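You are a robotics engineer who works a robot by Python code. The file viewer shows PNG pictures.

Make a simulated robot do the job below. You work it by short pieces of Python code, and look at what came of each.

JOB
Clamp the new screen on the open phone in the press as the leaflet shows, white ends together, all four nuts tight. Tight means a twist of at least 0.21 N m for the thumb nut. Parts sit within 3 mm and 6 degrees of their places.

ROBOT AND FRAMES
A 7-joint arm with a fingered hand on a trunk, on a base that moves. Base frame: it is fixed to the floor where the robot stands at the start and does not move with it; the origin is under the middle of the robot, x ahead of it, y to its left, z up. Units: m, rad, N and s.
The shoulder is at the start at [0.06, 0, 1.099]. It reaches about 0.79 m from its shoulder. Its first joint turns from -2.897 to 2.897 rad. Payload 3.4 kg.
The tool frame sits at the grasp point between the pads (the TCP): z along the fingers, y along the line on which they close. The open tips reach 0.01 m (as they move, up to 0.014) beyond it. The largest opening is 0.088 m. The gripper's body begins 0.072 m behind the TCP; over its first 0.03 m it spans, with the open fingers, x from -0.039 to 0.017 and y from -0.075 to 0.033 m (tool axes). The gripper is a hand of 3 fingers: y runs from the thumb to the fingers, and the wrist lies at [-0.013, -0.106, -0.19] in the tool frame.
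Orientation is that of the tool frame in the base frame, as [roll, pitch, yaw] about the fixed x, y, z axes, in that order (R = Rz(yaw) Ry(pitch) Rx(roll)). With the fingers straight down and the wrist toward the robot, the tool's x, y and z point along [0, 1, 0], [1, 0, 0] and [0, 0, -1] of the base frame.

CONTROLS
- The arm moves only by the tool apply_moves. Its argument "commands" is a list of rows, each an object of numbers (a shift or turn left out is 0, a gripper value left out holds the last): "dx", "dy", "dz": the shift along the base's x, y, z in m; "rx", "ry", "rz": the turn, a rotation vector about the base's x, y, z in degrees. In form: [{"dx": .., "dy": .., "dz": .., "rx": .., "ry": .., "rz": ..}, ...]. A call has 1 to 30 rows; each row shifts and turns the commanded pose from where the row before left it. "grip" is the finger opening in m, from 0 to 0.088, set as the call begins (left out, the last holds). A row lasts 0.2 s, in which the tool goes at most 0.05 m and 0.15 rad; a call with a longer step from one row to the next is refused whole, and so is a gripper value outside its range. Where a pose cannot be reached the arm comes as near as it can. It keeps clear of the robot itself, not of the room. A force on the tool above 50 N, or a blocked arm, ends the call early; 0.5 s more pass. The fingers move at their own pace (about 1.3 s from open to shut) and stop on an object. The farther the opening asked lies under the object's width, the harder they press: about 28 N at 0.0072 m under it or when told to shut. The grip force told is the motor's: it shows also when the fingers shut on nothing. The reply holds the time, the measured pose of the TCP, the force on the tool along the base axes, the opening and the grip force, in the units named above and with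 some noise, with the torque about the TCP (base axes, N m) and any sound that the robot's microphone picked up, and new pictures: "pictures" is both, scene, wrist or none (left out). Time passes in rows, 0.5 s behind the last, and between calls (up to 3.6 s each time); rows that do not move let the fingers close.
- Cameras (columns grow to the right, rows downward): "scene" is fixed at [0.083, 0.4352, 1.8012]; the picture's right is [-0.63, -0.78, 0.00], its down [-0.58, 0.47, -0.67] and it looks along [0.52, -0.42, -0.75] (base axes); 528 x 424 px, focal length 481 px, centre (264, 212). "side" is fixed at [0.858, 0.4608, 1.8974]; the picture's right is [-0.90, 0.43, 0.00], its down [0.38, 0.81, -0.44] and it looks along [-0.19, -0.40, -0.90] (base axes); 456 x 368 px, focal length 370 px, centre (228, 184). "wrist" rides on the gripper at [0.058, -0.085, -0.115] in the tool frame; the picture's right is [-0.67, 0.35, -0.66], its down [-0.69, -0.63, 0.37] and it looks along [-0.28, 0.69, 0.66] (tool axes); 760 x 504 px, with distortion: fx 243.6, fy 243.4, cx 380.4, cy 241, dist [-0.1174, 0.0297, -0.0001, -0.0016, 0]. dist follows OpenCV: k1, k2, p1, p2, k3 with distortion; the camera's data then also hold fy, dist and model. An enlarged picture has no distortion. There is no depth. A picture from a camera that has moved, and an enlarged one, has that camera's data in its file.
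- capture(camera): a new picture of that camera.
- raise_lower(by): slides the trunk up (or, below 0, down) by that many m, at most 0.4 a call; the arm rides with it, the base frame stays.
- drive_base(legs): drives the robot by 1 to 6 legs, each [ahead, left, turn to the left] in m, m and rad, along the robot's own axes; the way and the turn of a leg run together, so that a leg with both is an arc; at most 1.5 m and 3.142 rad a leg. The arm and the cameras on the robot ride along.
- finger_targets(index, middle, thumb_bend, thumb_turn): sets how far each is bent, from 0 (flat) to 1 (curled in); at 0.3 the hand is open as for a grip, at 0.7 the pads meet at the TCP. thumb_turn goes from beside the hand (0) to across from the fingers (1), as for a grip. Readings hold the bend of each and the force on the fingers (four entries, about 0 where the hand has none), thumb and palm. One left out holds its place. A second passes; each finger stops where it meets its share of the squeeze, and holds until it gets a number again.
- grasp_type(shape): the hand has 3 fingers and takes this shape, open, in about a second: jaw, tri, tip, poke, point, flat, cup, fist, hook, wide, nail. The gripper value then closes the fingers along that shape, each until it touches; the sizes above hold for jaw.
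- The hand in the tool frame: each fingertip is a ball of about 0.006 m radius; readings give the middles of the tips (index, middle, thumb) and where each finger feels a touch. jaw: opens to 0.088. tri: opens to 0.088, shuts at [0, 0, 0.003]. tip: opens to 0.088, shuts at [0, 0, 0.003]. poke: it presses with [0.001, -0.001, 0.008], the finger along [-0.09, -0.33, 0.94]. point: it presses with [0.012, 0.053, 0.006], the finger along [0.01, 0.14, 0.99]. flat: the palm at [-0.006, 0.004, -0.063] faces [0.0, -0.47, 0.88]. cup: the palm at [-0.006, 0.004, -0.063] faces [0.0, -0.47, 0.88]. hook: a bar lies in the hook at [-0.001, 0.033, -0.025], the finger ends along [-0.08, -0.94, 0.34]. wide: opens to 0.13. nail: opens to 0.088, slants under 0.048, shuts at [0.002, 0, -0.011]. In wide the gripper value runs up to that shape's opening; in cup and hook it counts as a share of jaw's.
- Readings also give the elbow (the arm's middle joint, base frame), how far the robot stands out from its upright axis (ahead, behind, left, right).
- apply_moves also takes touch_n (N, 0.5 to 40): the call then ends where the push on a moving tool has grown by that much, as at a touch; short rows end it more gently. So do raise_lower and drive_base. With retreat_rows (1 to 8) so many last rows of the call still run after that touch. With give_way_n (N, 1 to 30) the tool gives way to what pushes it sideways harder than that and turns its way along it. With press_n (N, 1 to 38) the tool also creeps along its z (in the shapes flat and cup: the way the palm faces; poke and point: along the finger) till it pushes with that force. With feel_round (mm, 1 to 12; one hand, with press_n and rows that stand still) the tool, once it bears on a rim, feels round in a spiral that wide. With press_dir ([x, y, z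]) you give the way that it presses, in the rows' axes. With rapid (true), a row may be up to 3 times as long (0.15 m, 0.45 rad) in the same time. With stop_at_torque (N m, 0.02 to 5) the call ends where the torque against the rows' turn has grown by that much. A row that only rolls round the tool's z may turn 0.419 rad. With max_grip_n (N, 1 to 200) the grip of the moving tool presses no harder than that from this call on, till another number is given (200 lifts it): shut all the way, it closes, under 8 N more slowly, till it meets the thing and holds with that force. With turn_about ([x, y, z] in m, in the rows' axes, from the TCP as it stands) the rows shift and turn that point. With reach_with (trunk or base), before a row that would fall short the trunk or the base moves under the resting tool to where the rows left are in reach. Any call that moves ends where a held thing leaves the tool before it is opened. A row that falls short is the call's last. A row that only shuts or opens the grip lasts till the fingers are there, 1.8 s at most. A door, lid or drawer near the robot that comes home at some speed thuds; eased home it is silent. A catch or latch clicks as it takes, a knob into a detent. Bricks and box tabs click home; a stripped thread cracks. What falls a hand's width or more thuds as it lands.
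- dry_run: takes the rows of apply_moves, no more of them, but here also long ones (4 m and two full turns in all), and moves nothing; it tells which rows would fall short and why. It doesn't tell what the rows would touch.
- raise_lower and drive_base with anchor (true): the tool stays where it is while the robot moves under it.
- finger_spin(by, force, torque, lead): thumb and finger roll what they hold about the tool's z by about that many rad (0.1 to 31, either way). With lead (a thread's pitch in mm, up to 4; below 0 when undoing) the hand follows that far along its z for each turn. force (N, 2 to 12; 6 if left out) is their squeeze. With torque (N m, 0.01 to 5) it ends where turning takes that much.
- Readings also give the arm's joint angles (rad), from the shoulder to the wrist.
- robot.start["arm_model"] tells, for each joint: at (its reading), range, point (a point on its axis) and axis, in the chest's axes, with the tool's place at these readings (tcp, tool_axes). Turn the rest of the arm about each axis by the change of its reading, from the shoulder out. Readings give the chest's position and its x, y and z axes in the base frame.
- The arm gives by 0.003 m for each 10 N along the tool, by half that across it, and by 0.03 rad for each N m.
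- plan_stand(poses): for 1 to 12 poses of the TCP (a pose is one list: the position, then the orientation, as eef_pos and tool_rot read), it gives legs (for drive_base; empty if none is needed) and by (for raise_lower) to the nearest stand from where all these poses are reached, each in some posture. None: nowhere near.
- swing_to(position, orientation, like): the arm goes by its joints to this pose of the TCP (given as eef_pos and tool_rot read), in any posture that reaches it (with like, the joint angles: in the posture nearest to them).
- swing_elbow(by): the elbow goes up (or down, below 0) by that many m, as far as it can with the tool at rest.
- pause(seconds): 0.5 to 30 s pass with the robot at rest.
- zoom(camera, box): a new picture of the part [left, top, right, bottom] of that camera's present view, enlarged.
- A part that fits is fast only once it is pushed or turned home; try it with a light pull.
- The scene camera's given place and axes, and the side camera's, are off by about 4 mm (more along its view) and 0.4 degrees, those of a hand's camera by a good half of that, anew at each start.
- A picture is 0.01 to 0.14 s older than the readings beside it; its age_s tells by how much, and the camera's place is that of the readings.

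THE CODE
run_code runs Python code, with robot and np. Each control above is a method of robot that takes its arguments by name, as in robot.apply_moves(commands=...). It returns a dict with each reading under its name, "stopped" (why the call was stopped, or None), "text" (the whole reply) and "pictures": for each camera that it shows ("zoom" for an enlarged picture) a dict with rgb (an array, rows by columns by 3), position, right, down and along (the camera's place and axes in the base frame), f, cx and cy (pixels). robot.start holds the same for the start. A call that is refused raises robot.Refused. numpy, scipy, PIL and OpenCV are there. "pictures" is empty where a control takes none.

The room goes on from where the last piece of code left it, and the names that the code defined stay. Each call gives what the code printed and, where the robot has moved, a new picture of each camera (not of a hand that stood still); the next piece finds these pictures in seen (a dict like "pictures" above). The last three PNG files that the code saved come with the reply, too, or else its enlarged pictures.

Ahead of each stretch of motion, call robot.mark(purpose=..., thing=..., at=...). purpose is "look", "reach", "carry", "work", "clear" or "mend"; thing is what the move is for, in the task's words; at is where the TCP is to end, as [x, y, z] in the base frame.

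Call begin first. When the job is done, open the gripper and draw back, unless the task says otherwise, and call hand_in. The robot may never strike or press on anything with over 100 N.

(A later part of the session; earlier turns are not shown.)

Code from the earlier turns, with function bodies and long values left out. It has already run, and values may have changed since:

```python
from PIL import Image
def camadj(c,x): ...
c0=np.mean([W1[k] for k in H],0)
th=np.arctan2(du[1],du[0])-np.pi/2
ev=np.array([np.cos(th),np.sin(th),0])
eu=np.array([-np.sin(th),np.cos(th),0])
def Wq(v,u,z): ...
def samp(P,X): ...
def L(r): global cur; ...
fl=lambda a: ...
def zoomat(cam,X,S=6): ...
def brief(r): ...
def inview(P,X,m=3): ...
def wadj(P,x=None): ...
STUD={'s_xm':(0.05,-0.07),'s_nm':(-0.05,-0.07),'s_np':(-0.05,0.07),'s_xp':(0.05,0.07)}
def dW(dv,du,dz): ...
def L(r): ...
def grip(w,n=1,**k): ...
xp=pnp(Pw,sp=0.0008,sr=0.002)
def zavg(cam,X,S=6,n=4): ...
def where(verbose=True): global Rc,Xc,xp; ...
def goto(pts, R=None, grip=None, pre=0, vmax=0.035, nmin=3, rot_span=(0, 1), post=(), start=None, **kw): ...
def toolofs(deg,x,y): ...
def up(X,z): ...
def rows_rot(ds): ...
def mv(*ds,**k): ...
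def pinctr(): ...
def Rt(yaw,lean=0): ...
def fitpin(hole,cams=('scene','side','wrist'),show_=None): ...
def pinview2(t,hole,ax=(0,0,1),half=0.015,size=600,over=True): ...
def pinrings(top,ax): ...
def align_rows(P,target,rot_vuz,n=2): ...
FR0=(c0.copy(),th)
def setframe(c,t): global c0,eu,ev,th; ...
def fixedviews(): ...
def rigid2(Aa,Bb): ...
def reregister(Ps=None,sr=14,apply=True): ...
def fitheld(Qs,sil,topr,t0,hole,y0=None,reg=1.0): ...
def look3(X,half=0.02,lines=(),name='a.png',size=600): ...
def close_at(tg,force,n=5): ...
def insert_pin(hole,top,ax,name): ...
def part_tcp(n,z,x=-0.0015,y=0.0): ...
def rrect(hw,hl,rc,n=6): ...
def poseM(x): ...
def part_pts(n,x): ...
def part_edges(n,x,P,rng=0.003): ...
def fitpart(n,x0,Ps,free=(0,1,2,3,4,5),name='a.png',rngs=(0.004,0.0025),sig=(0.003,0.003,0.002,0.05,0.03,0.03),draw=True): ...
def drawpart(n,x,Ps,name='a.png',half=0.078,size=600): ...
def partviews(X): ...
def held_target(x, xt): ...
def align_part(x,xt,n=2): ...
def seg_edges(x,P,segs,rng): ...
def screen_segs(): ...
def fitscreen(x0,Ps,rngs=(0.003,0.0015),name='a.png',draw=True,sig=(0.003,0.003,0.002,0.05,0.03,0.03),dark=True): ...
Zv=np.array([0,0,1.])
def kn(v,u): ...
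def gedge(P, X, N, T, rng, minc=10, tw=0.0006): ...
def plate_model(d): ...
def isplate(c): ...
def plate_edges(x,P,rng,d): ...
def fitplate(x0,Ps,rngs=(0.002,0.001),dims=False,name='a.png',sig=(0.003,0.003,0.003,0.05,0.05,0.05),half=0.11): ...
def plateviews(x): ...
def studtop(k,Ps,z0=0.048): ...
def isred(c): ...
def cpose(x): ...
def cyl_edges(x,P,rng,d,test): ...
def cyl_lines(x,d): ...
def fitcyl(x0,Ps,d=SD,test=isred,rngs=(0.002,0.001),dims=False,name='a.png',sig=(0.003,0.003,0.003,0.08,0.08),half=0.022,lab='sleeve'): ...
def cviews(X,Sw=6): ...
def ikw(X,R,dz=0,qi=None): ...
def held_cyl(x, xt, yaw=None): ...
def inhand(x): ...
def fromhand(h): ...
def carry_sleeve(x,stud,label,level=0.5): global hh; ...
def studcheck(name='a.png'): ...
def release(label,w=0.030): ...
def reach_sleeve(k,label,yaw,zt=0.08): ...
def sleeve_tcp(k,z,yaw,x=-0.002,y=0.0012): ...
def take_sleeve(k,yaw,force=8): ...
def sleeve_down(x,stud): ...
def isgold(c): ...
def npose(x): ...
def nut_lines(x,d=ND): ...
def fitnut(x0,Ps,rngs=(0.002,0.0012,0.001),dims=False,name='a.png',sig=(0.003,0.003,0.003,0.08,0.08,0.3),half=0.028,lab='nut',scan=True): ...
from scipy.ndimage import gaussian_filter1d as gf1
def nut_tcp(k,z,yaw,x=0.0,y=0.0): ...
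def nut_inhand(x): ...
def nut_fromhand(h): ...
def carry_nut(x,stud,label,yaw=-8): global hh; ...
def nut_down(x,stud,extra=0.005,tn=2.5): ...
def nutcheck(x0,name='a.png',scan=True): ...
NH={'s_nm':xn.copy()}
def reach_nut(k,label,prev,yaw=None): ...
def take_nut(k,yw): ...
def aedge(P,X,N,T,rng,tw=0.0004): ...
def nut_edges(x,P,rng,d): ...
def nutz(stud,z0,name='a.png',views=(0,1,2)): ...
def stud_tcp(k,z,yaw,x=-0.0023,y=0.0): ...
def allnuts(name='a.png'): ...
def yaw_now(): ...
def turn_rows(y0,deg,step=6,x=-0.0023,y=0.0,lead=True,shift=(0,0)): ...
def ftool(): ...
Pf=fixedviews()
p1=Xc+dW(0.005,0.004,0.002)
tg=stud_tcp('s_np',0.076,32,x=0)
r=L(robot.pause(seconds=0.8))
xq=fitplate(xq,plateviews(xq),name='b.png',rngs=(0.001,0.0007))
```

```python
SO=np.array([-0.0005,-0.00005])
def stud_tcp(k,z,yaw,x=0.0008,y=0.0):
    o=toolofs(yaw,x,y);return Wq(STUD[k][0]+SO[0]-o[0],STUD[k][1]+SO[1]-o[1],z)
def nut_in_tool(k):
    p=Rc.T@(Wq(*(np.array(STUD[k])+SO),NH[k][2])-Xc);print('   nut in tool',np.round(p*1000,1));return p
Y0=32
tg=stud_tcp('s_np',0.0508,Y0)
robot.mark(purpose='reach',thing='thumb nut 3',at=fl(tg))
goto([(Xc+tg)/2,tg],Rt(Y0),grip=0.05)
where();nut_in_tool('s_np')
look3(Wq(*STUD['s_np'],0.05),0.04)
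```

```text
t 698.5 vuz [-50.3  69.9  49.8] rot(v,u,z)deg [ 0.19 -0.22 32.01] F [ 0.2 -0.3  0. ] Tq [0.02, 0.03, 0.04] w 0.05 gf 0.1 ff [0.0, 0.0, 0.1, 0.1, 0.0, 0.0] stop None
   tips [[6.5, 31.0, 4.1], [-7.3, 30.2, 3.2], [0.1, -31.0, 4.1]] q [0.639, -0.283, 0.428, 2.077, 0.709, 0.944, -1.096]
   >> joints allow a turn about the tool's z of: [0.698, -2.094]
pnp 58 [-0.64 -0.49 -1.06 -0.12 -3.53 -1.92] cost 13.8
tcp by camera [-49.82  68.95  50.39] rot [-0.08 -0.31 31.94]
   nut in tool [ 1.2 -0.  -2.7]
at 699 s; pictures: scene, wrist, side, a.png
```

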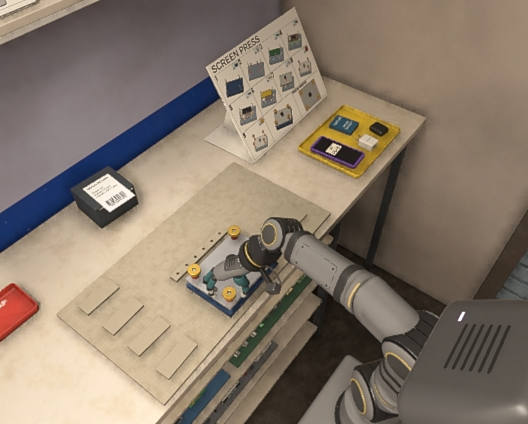

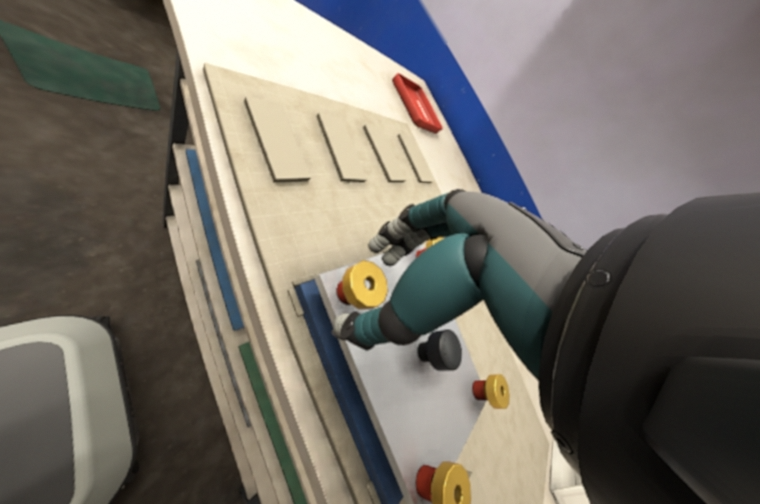

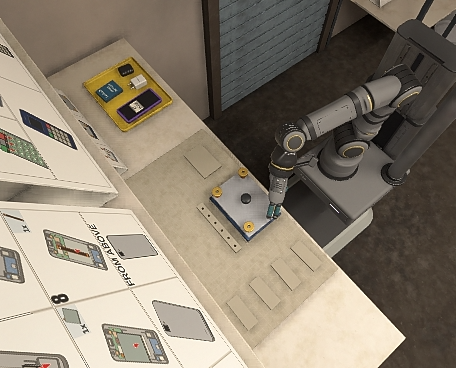

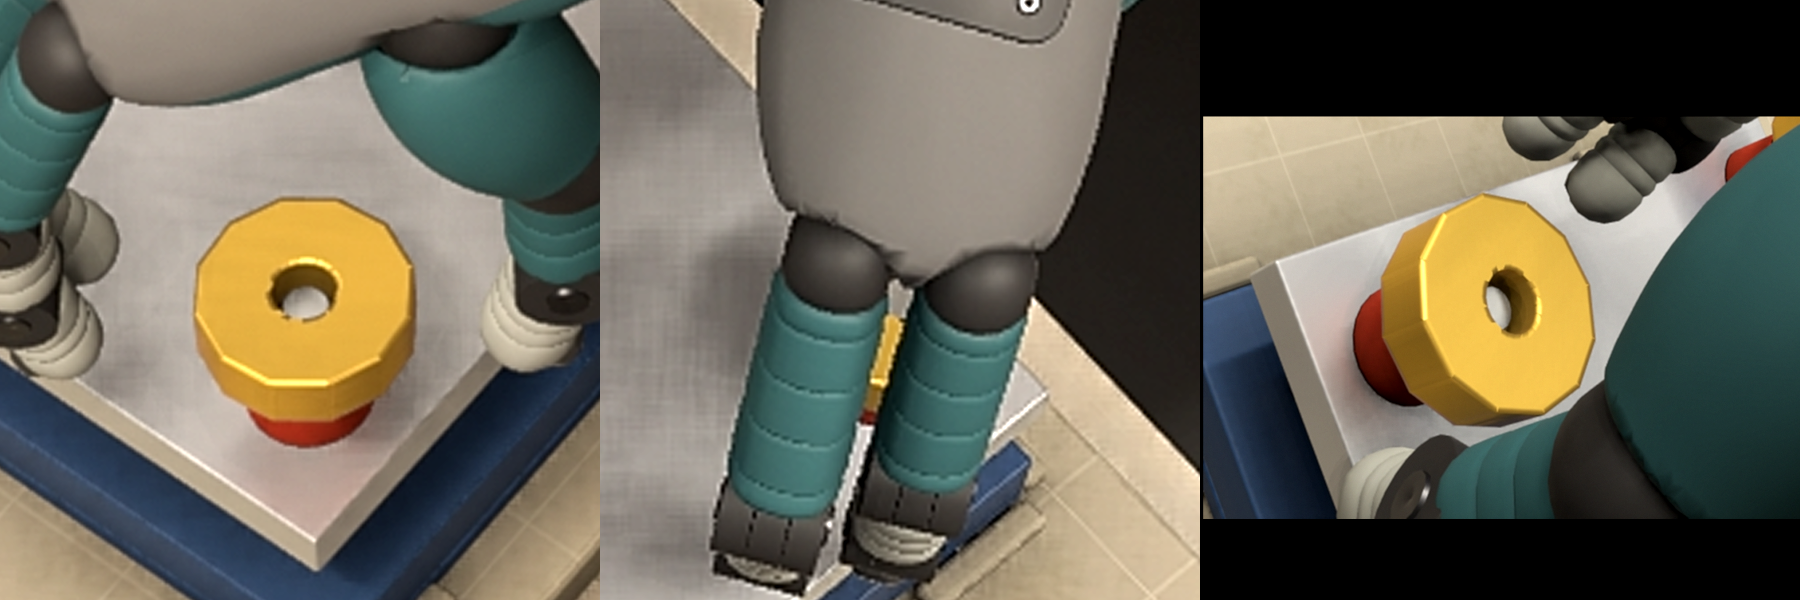

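```python
grip(0.016,n=6,max_grip_n=28)
ftool();where();nut_in_tool('s_np');pinctr()
def nutphi(k,name='a.png'):
    v,u=np.array(STUD[k])+SO
    x=fitnut([v,u,NH[k][2],0,0,0],cviews(Wq(v,u,0.053),4),sig=(0.0003,0.0003,0.002,1e-4,1e-4,0.3),name=name,lab=k,rngs=(0.0012,0.0008,0.0007),half=0.032);NH[k]=x;return x
nutphi('s_np')
```

```text
t 700.8 vuz [-50.8  69.2  50.5] rot(v,u,z)deg [ 0.07 -0.26 31.78] F [-2.   1.4 -0.1] Tq [0.0, -0.01, -0.03] w 0.0199 gf 15.6 ff [5.7, 5.9, 0.0, 0.0, 12.9, 0.0] stop None
   tips [[7.8, 14.9, 2.4], [-7.8, 14.5, 3.3], [0.5, -18.8, 2.3]] q [0.641, -0.284, 0.428, 2.079, 0.707, 0.944, -1.094]
   >> mean force: [-1.51, -0.39, 0.01]
   >> touch: [[0.0062, 0.0122, 0.0027], [-0.0064, 0.012, 0.0034], [-0.0014, -0.0149, 0.0023]]
   >> joints allow a turn about the tool's z of: [0.698, -2.094]
   F tool [ 0.8 -1.3 -0. ] Tz -0.03 yaw 31.8
pnp 56 [-1.24 -0.3  -0.31 -1.39 -2.68 -0.9 ] cost 13.4
tcp by camera [-50.49  69.21  50.24] rot [-0.08 -0.26 31.96]
   nut in tool [ 0.6  0.4 -2.8]
pin by touch: tool [ 0.1 -0.7] 14.3 world [-51.1  68.9  47.4]
s_np v,u,ztop [-50.41  69.71  52.35] rv,ru,phi [0. 0. 7.] n [61, 2, 50] cost 0.27
at 701 s; pictures: scene, wrist, side, a.png
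```

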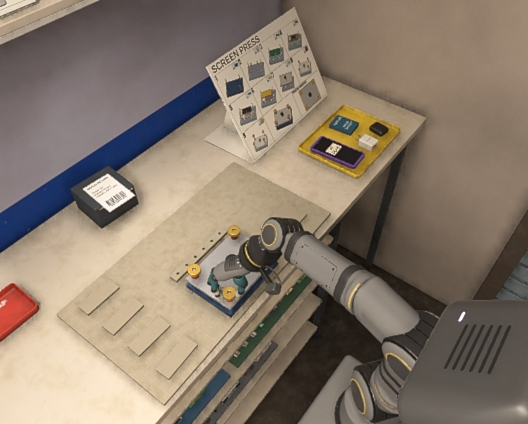

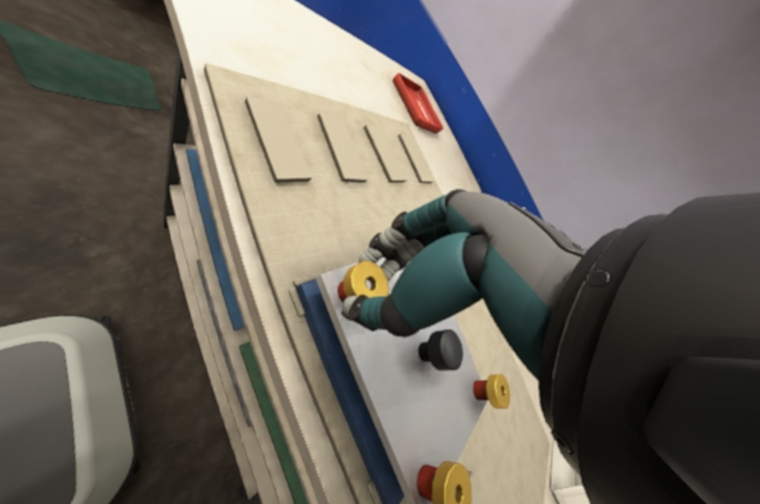

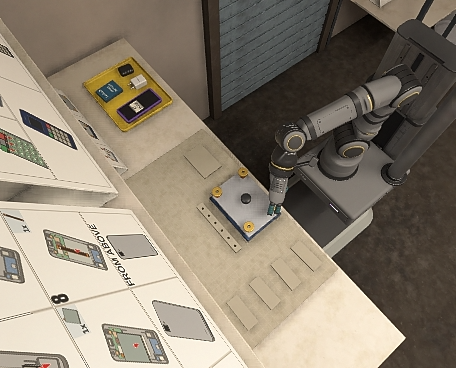

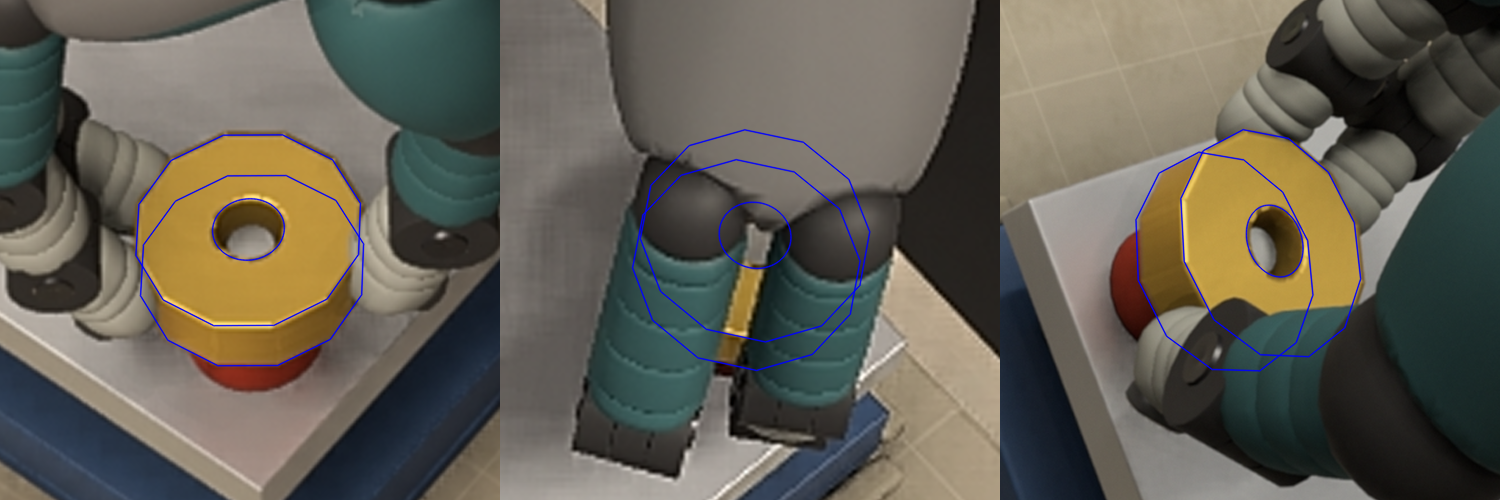

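```python
robot.mark(purpose='work',thing='thumb nut 3',at=fl(Xc))
mv((0,0,0),(0,0,0),(0,0,0),*turn_rows(32,-14,3.5,x=0.0005),(0,0,0),(0,0,0),grip=0.010,touch_n=5)
ftool();where();nut_in_tool('s_np');pinctr();nutphi('s_np')
```

```text
t 702.9 vuz [-51.  73.  50.] rot(v,u,z)deg [ 0.11 -0.25 23.81] F [-2.9  4.1  0.7] Tq [0.01, -0.01, 0.09] w 0.0161 gf 25.9 ff [12.7, 13.7, 0.0, 0.0, 25.5, 0.0] stop stopped in row 8: the force on the tool changed by as much as was asked; the commanded pose now lies on the row's line, as far along as the tool got
   tips [[6.9, 12.6, 2.2], [-9.8, 15.7, 3.0], [-2.5, -18.6, 2.0]] q [0.648, -0.34, 0.461, 2.117, 0.675, 0.874, -0.929]
   >> touch: [[0.0052, 0.0107, 0.0029], [-0.0094, 0.0118, 0.0026], [-0.0038, -0.0149, 0.0018]]
   >> joints allow a turn about the tool's z of: [0.524, -2.269]
   >> stopped in row 8: the force on the tool changed by as much as was asked; the commanded pose now lies on the row's line, as far along as the tool got
   F tool [ 4.9 -1.  -0.7] Tz 0.09 yaw 23.8
pnp 55 [ 0.03 -0.6  -0.08 -1.68 -2.46 -0.61] cost 16.3
tcp by camera [-51.36  71.68  50.23] rot [-0.14 -0.27 23.79]
   nut in tool [-1.9  0.1 -2.1]
pin by touch: tool [-3.  -0.8] 14.1 world [-50.9  68.6  47.8]
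s_np v,u,ztop [-50.46  69.78  52.52] rv,ru,phi [0.  0.  5.1] n [60, 5, 46] cost 0.27
at 703 s; pictures: scene, wrist, side, a.png
```

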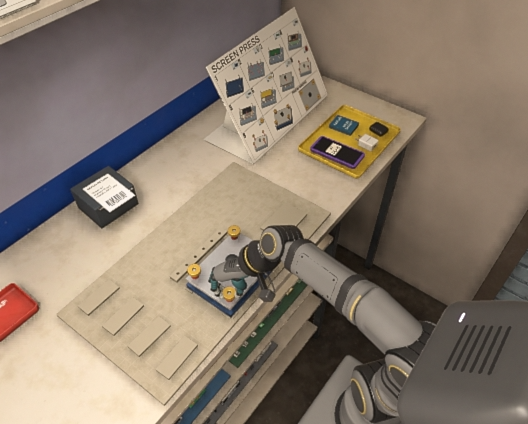

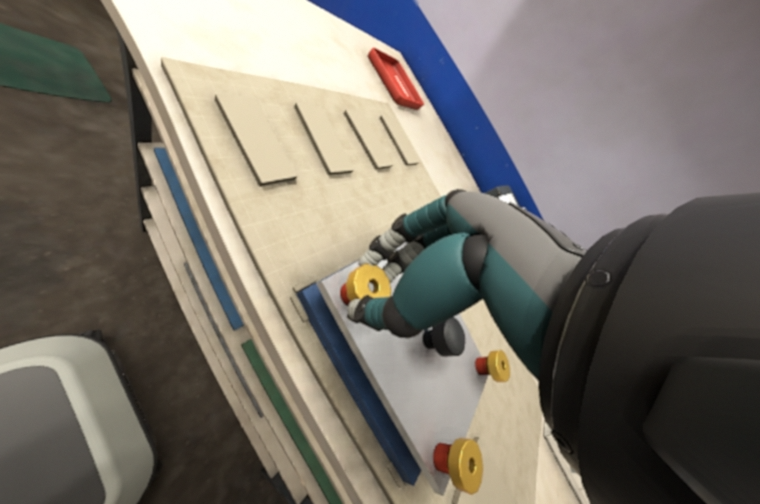

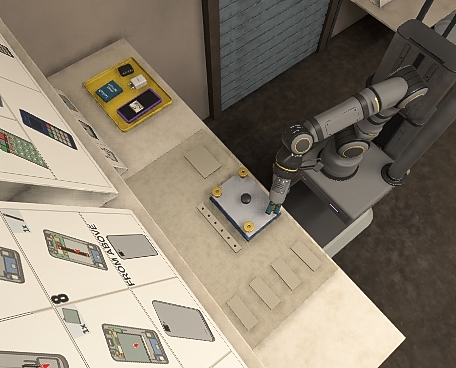

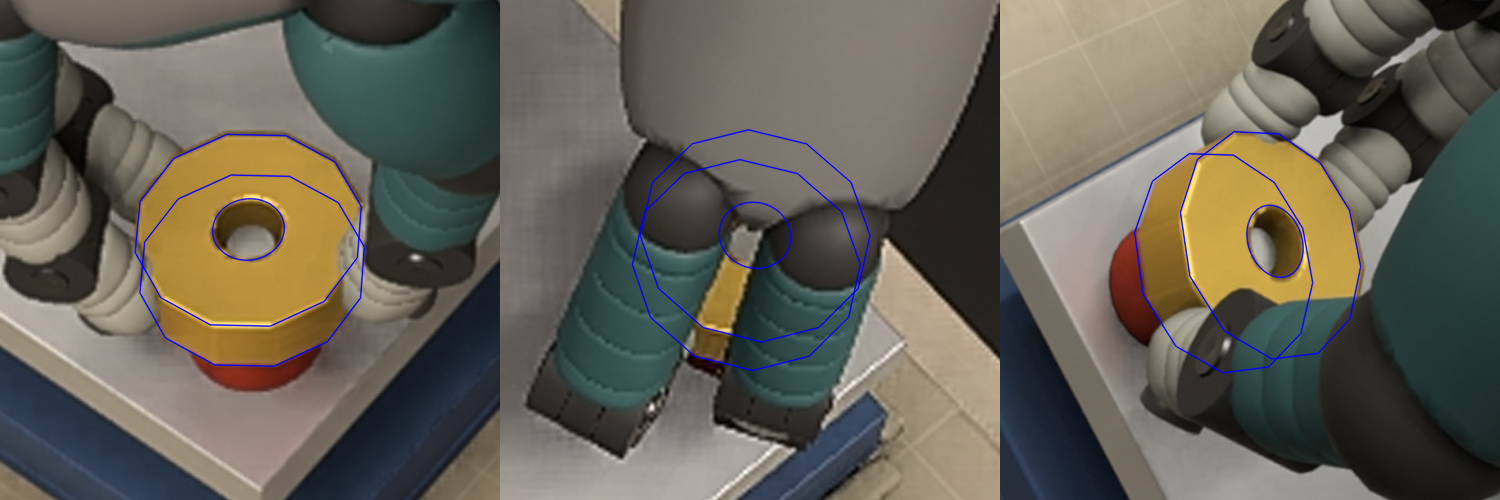

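```python
mv(*turn_rows(24,-10,2.5,x=-0.002,shift=(0.001,0)),(0,0,0),(0,0,0),touch_n=5)
ftool();where();nut_in_tool('s_np');pinctr();nutphi('s_np')
```

```text
t 704.7 vuz [-49.9  72.3  50.5] rot(v,u,z)deg [ 0.2  -0.24 13.85] F [-1.   0.7 -0.5] Tq [0.0, 0.03, 0.13] w 0.0163 gf 23.5 ff [14.8, 14.1, 0.0, 0.1, 23.3, 0.1] stop None
   tips [[7.7, 12.5, 3.0], [-6.5, 15.8, 2.7], [-2.5, -18.6, 2.0]] q [0.689, -0.401, 0.531, 2.147, 0.623, 0.81, -0.712]
   >> mean force: [-1.59, 1.87, 0.19]
   >> touch: [[0.0064, 0.0105, 0.0029], [-0.0058, 0.013, 0.0037], [-0.003, -0.0145, 0.0021]]
   >> joints allow a turn about the tool's z of: [0.349, -2.443]
   F tool [ 2.4 -0.5 -0.2] Tz 0.13 yaw 13.8
pnp 50 [-0.75  0.5  -0.14 -2.79 -1.88 -0.51] cost 8.1
tcp by camera [-50.63  72.03  50.17] rot [ 0.   -0.27 13.92]
   nut in tool [-2.1 -0.4 -2.3]
pin by touch: tool [-2.2 -0.5] 14.0 world [-50.6  69.8  47.3]
s_np v,u,ztop [-50.45  69.6   52.73] rv,ru,phi [-0.  -0.  -9.8] n [52, 5, 44] cost 0.3
at 705 s; pictures: scene, wrist, side, a.png
```

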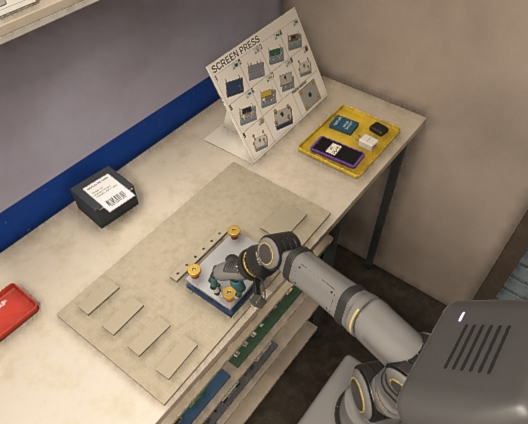

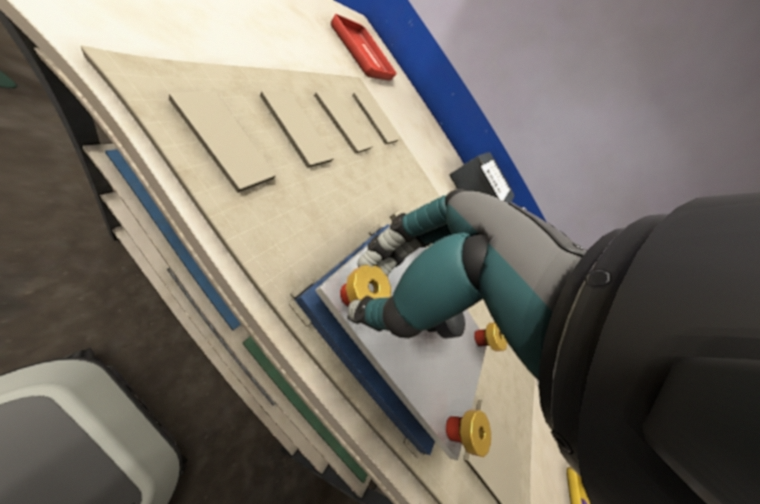

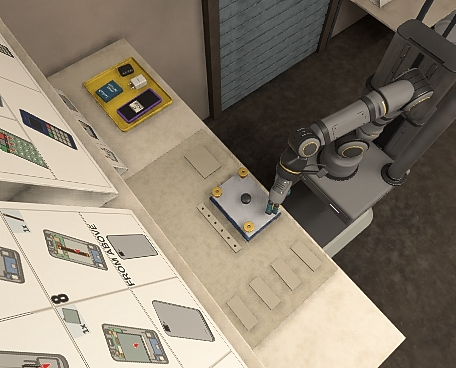

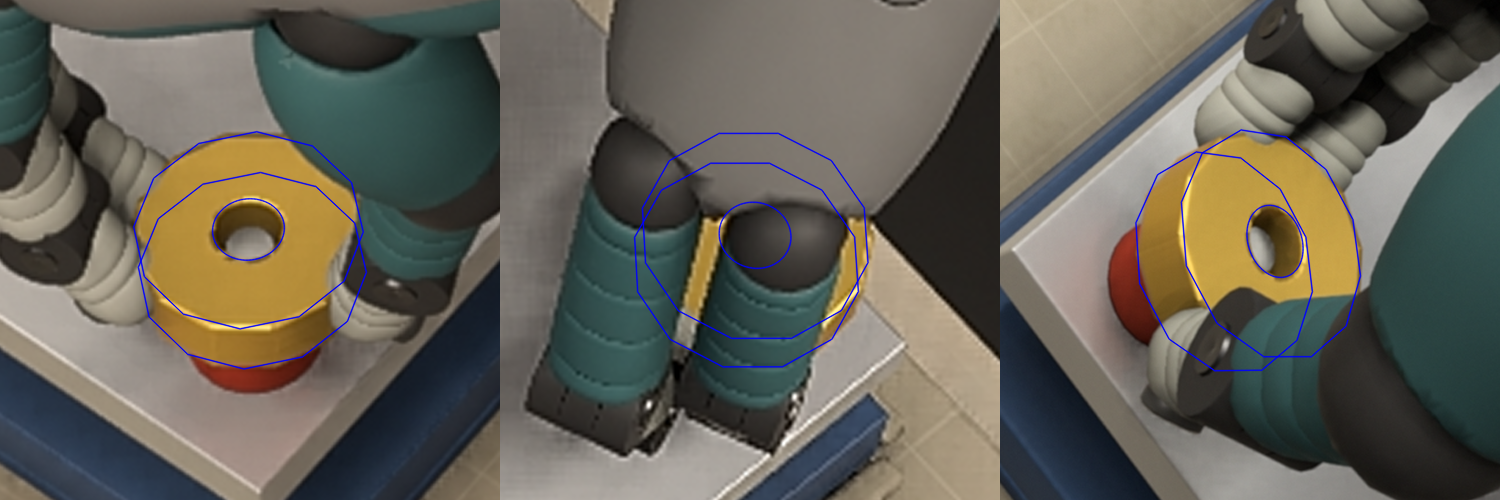

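```python
def outline(P,o,A=0.0146):
    # radius of the nut's outline against the angle: far side at the top, near side at the bottom and the shiny top edge
    cam=P['position']-o;ac=np.arctan2(cam@eu,cam@ev);segs=[]
    for kind,z,a0,a1 in (('R',-0.0003,110,250),('b',-0.0095,-65,65),('t',-0.0002,-65,65)):
        th_=ac+np.radians(np.arange(a0,a1,1.5));rr=[]
        for a in th_:
            n=np.cos(a)*ev+np.sin(a)*eu;t=np.cross(Zv,n);X=o+Zv*z+n*A
            if kind=='t':
                g=np.arange(-0.0012,0.0012,0.00004);pts=X+g[:,None]*n
                if not inview(P,pts[[0,-1]],4): rr.append(np.nan);continue
                c=samp(P,pts);f=gf1(c.sum(1),2);j=f.argmax()
                ok=isgold(c[0]) and isgold(c[-1]) and 3<j<len(g)-4 and f[j]>max(f[0],f[-1])+25
                rr.append(g[j] if ok else np.nan)
            else:
                e=gedge(P,X,n,t,0.0011,tw=0.0001)
                rr.append(e[0] if e is not None and isgold(e[1]) and not isgold(e[2]) else np.nan)
        rr=np.array(rr);k=~np.isnan(rr)
        if k.sum()>22: segs.append((kind,th_[k],rr[k]))
    return segs
def phi_of(k,Ps=None,verbose=True):
    o=Wq(*(np.array(STUD[k])+SO),NH[k][2])
    Ps=Ps or [zavg('scene',o,6,3),zavg('side',o,6,3),camadj(wadj(zoomat('wrist',o,6)),xp)]
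    ph=np.arange(-15,15,0.25);tot=np.zeros(len(ph));each=[]
    for ci,P in enumerate(Ps):
        for kind,t,r in outline(P,o):
            tt=(t-t.mean());B=np.c_[np.ones(len(t)),tt,tt**2];cs=[]
            for p in ph:
                m=0.01445/np.cos((t-np.radians(p)+np.pi/12)%(np.pi/6)-np.pi/12);e=r-m;w=np.ones(len(t))
                for it in range(3):
                    res=e-B@np.linalg.lstsq(B*w[:,None],e*w,rcond=None)[0];w=1/np.sqrt(1+(res/0.0001)**2)
                cs.append(np.log1p((res/0.0001)**2).sum())
            cs=np.array(cs);tot+=cs;each.append(('sdw'[ci]+kind,float(ph[cs.argmin()]),int(cs.max()-cs.min())))
    p=ph[tot.argmin()]
    if verbose: print('   phi',k,p,each)
    return p
for k in STUD: phi_of(k)
Image.fromarray(np.zeros((8,8,3),np.uint8)).save('a.png')
```

```text
phi s_xm -2.75 [('sR', -3.25, 123), ('sb', -2.75, 120), ('st', -2.25, 84), ('dR', -2.5, 101), ('db', -2.75, 65), ('dt', -3.5, 96), ('wR', -2.25, 28), ('wb', -0.75, 77), ('wt', 0.5, 57)]
   phi s_nm -11.0 [('dR', -10.5, 93), ('db', -11.25, 109), ('dt', -11.75, 98), ('wR', -12.0, 160), ('wb', -10.25, 95), ('wt', -9.0, 92)]
   phi s_np 6.5 [('sR', 10.5, 25), ('sb', 6.5, 78), ('st', 6.5, 100), ('wR', 3.5, 31), ('wb', 6.75, 65), ('wt', 7.5, 51)]
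   phi s_xp -0.5 [('sR', -0.5, 51), ('sb', 0.25, 94), ('st', -0.25, 42), ('dR', 0.5, 81), ('db', -1.0, 108), ('dt', -1.25, 97)]
at 705 s; pictures: a.png
```

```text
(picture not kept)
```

```python
for i in range(3):
    r=L(robot.pause(seconds=0.5));print(r['time_s'],r['wrist_torque'],r['mean force'],r['fingertips'],r['touch'],r['finger forces'],r['grasp_force'])
Image.fromarray(np.zeros((8,8,3),np.uint8)).save('a.png')
```

```text
705.2 [0.01, -0.01, 0.19] [-1.62, 1.95, -0.11] [[0.0074, 0.0122, 0.0023], [-0.0072, 0.0155, 0.0027], [-0.002, -0.0185, 0.0019]] [[0.0046, 0.0103, 0.0024], [-0.0069, 0.0128, 0.0029], [-0.0018, -0.0149, 0.0021]] [13.7, 14.1, 0.1, 0.0, 22.7, 0.0] 24.0
705.7 [0.01, 0.0, 0.24] [-1.41, 1.05, 0.03] [[0.0074, 0.0122, 0.0023], [-0.0072, 0.0155, 0.0027], [-0.0012, -0.0183, 0.0017]] [[0.0047, 0.0103, 0.0033], [-0.0064, 0.0139, 0.0032], [-0.0013, -0.015, 0.002]] [13.4, 14.1, 0.1, 0.0, 23.0, 0.0] 23.9
706.2 [0.03, 0.0, 0.25] [-2.08, 1.94, 0.16] [[0.0074, 0.0122, 0.0023], [-0.0084, 0.0158, 0.0032], [-0.0012, -0.0183, 0.0017]] [[0.0054, 0.0102, 0.0027], [-0.0078, 0.0136, 0.0032], [-0.0013, -0.0149, 0.002]] [13.0, 13.9, 0.0, 0.1, 22.6, 0.2] 24.6
at 706 s; pictures: scene, wrist, side, a.png
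```

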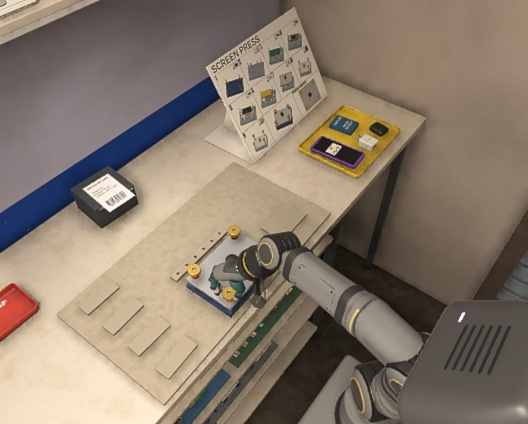

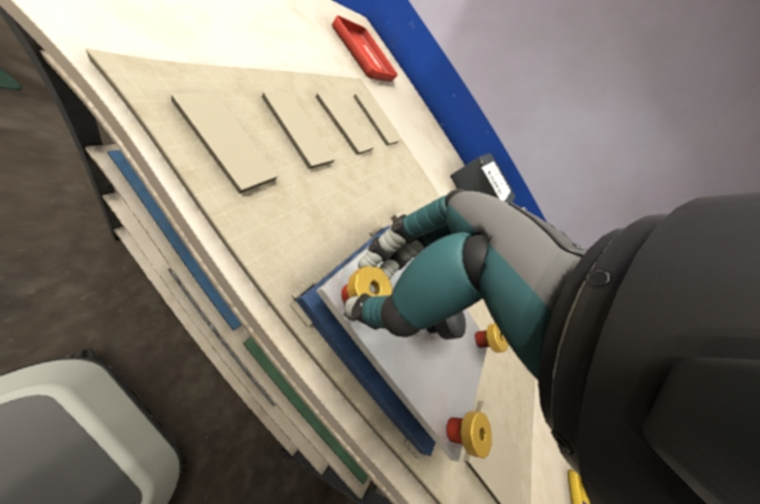

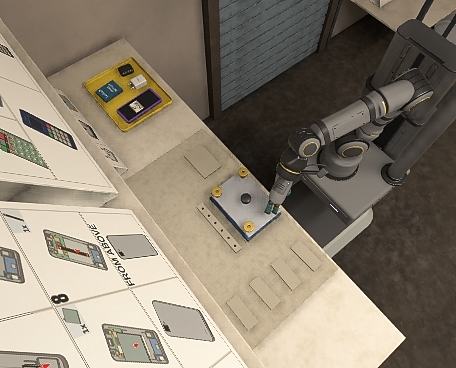

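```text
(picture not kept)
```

```python
where();nut_in_tool('s_np');pinctr();phi_of('s_np')
look3(Wq(*STUD['s_np'],0.05),0.03)
```

```text
pnp 53 [-0.34 -0.6  -0.   -1.66 -1.72  0.92] cost 13.4
tcp by camera [-50.95  73.06  50.29] rot [ 0.06 -0.22 14.17]
   nut in tool [-3.1 -0.3 -2.4]
pin by touch: tool [-4.4 -0.6] 14.6 world [-50.5  68.6  47.7]
   phi s_np 6.25 [('sR', 3.75, 37), ('sb', 6.0, 73), ('st', 6.25, 87), ('wR', 12.0, 37), ('wb', 6.0, 39), ('wt', 6.75, 33)]
at 706 s; pictures: a.png
```

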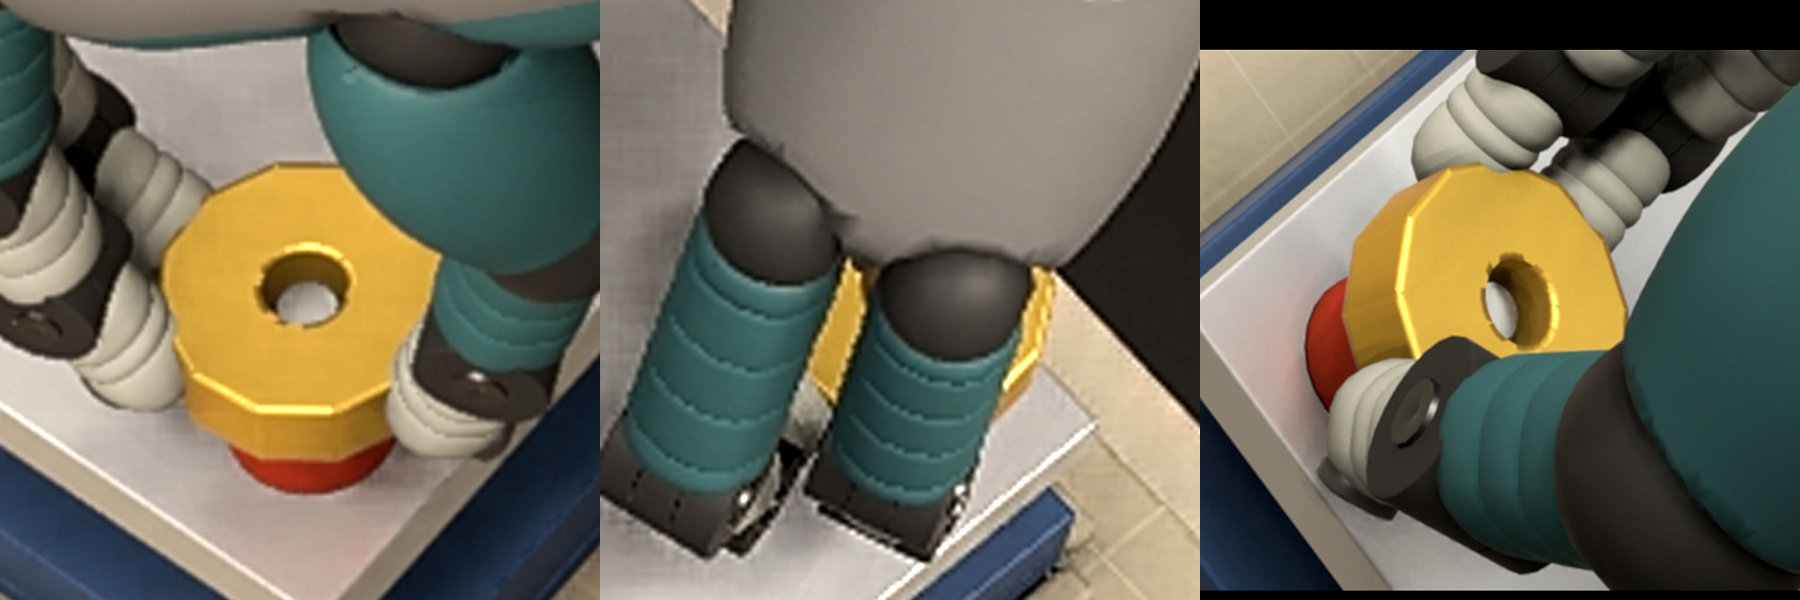

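```python
PHI={'s_np':6.25,'s_xm':-2.75,'s_nm':-11.0,'s_xp':-0.5}
def let_go(label,back=8):
    robot.mark(purpose='clear',thing=label,at=fl(up(Xc,0.075)))
    mv((0,0,0,0,0,back/2),(0,0,0,0,0,back/2),(0,0,0),grip=0.038)
    where()
    return cur['stopped'] is None and max(cur['finger forces'])<1.5
def go_nut(k,label,yaw,z=None):
    z=NH[k][2]-0.0022 if z is None else z
    tg=stud_tcp(k,z,yaw)
    robot.mark(purpose='reach',thing=label,at=fl(tg))
    a=up(Xc,0.082);b=up(tg,0.082)
    pts=[up(Xc,0.072),a*0.95+b*0.05,(a+b)/2,a*0.05+b*0.95,up(tg,0.070),tg]
    goto(pts,Rt(yaw),rot_span=(0.15,0.8),vmax=0.028)
    where();nut_in_tool(k)
NH['s_nm'][2]=0.0532;NH['s_xp'][2]=0.0528;NH['s_np'][2]=0.0528;NH['s_xm'][2]=0.0524
if let_go('thumb nut 3'):
    phi_of('s_np')
    go_nut('s_nm','thumb nut 1',30)
    print(robot.dry_run(commands=rows_rot(turn_rows(30,-85,8.5,x=0.0007)))['text'])
    phi_of('s_nm')
look3(Wq(*STUD['s_nm'],0.05),0.04)
```

```text
t 707.5 vuz [-49.7  71.4  51.3] rot(v,u,z)deg [ 0.12 -0.31 21.52] F [-0.1 -0.9  0.1] Tq [0.02, 0.02, 0.0] w 0.037 gf 0.2 ff [0.0, 0.0, 0.1, 0.1, 0.0, 0.0] stop None
   tips [[7.2, 26.6, 2.7], [-8.1, 25.3, 3.7], [-1.3, -25.6, 2.9]] q [0.641, -0.353, 0.463, 2.126, 0.66, 0.853, -0.88]
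   >> joints allow a turn about the tool's z of: [0.349, -2.269]
pnp 55 [-1.3  -0.72 -1.15 -1.52 -3.24  0.62] cost 16.9
tcp by camera [-50.54  71.07  50.14] rot [-0.1  -0.33 21.59]
   phi s_np 7.0 [('sR', 6.75, 66), ('sb', 6.75, 105), ('st', 6.75, 109), ('wR', 3.5, 54), ('wb', 7.0, 85), ('wt', 8.0, 44)]
t 710.2 vuz [-51.  -71.3  51.1] rot(v,u,z)deg [-0.12  0.24 29.95] F [1.2 0.2 0.1] Tq [-0.02, 0.0, 0.0] w 0.0377 gf 0.1 ff [0.1, 0.0, 0.1, 0.1, 0.0, 0.0] stop None
   tips [[7.4, 24.8, 2.8], [-8.1, 25.3, 3.7], [-0.4, -26.1, 2.3]] q [0.719, -0.065, 0.152, 1.887, 0.658, 1.1, -1.353]
   >> joints allow a turn about the tool's z of: [3.316, -1.571]
pnp 37 [-1.04 -1.73 -0.07 -0.94 -1.51  1.45] cost 7.0
tcp by camera [-50.09 -71.68  50.9 ] rot [-0.17  0.24 30.  ]
   nut in tool [ 1.6  0.4 -2.3]
every row is in reach
fingertips at the last pose, as now bent (base frame): [[0.614, -0.002, 0.922], [0.604, -0.013, 0.921], [0.571, 0.026, 0.922]]
   phi s_nm -10.5 [('sR', 14.5, 59), ('sb', -11.0, 118), ('st', -9.75, 86), ('db', -10.25, 12), ('dt', -11.75, 27), ('wR', -14.25, 98), ('wb', -8.0, 83), ('wt', -8.25, 56)]
at 710 s; pictures: scene, wrist, side, a.png
```

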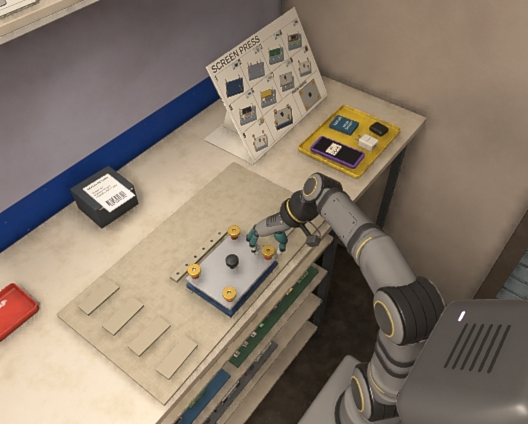

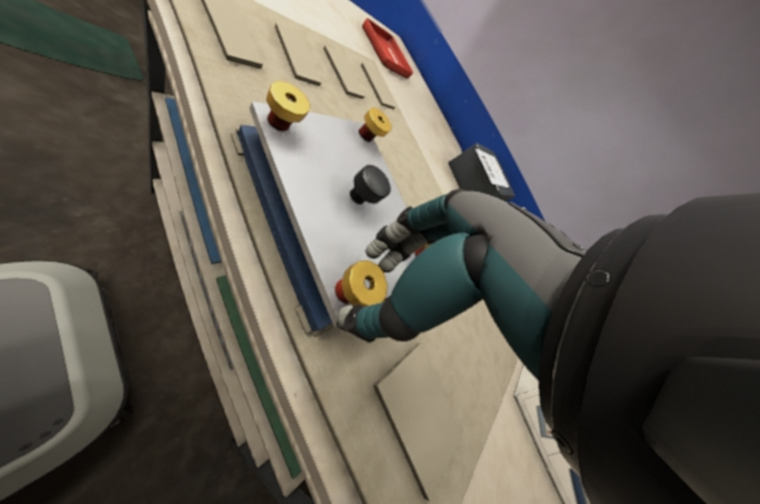

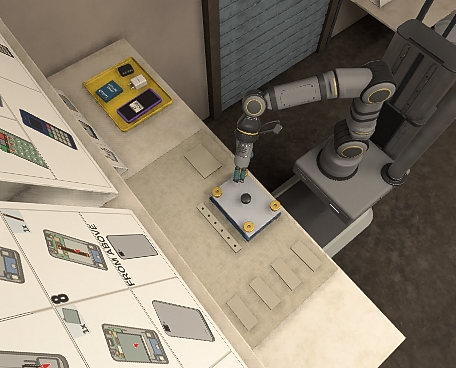

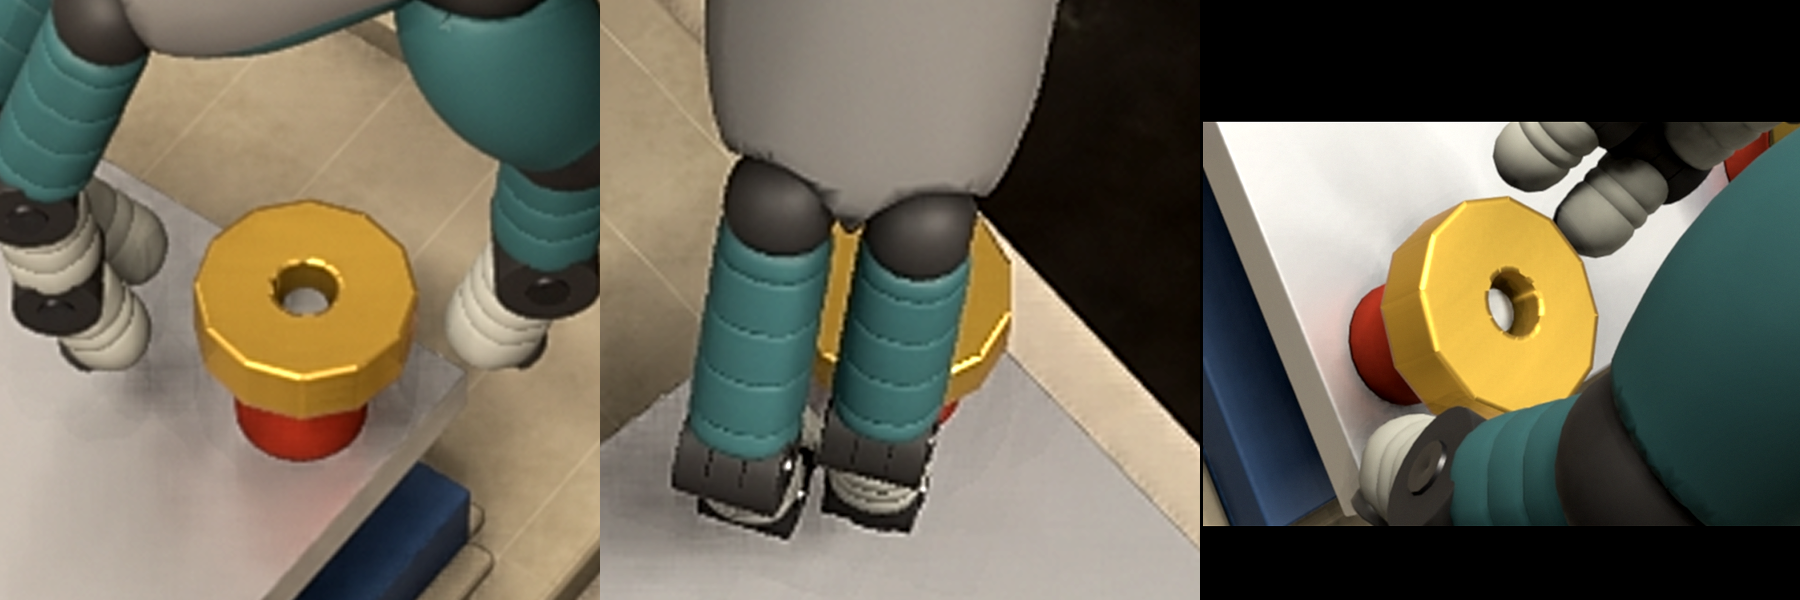

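```python
def clamp(k,w=0.013,x=0.0007):
    tg=stud_tcp(k,NH[k][2]-0.0022,yaw_now(),x=x);d=tg-Xc
    r=L(robot.apply_moves(commands=[dict(dx=float(d[0]),dy=float(d[1]),dz=float(d[2]))]+[{'dx':0.0}]*4,grip=w,pictures='none'));brief(r);ftool()
    return r['stopped'] is None and np.hypot(*r['mean force'][:2])<6
def stroke(k,deg,step=7,tq=0.25,tn=6,x=0.0005,**kw):
    y0=yaw_now()
    mv(*turn_rows(y0,-deg,step,x=x),(0,0,0),(0,0,0),touch_n=tn,stop_at_torque=tq,**kw)
    ftool();where();nut_in_tool(k);pinctr();p=phi_of(k)
    print('   hand turned',round(y0-yaw_now(),1),'nut (mod 30)',(PHI[k]-p)%30);PHI[k]=p
robot.mark(purpose='work',thing='thumb nut 1',at=fl(Xc))
if clamp('s_nm'): stroke('s_nm',84)
look3(Wq(*STUD['s_nm'],0.05),0.035)
```

```text
t 711.7 vuz [-52.1 -71.   50.6] rot(v,u,z)deg [-0.01  0.27 29.95] F [-2.8 -1.   0.2] Tq [0.0, -0.04, 0.04] w 0.019 gf 25.0 ff [11.2, 13.2, 0.0, 0.1, 26.2, 0.0] stop None
   tips [[7.0, 15.2, 2.7], [-6.8, 17.8, 3.3], [0.3, -16.8, 1.9]] q [0.719, -0.068, 0.152, 1.892, 0.656, 1.098, -1.353]
   >> mean force: [-2.06, -2.1, 0.19]
   >> touch: [[0.0047, 0.0135, 0.0036], [-0.0073, 0.0142, 0.0025], [-0.0001, -0.0144, 0.0025]]
   >> joints allow a turn about the tool's z of: [3.316, -1.571]
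   F tool [-0.1 -2.9 -0.2] Tz 0.04 yaw 29.9
t 714.9 vuz [-50.9 -69.2  51.2] rot(v,u,z)deg [  0.19  -0.27 -53.99] F [ 2.9 -0.4  0.6] Tq [-0.04, -0.04, 0.04] w 0.0191 gf 22.8 ff [10.5, 12.7, 0.1, 0.0, 19.4, 0.1] stop None
   tips [[8.1, 15.5, 3.7], [-6.8, 17.8, 3.3], [0.7, -15.7, 1.6]] q [1.316, -0.459, 0.96, 2.046, 0.023, 0.819, 0.611]
   >> mean force: [3.15, 0.13, 0.23]
   >> touch: [[0.0059, 0.0131, 0.0023], [-0.0075, 0.0143, 0.0029], [-0.0002, -0.0128, 0.0014]]
   >> joints allow a turn about the tool's z of: [1.745, -3.142]
   F tool [ 2.1  2.3 -0.2] Tz 0.04 yaw -54.0
pnp 53 [-0.59  0.24 -1.57 -2.92  0.35 -0.73] cost 7.4
tcp by camera [-50.66 -68.98  50.73] rot [  0.    -0.04 -54.1 ]
   nut in tool [-0.5  1.  -2.5]
pin by touch: tool [-1.9  1.3] 14.2 world [-51.5 -71.1  48.5]
   phi s_nm -7.0 [('sb', -7.0, 34), ('dR', -8.5, 54), ('db', -8.5, 60), ('dt', -6.0, 72), ('wR', -7.0, 85), ('wb', -7.5, 78), ('wt', -6.25, 67)]
   hand turned 83.9 nut (mod 30) 26.0
at 715 s; pictures: scene, wrist, side, a.png
```

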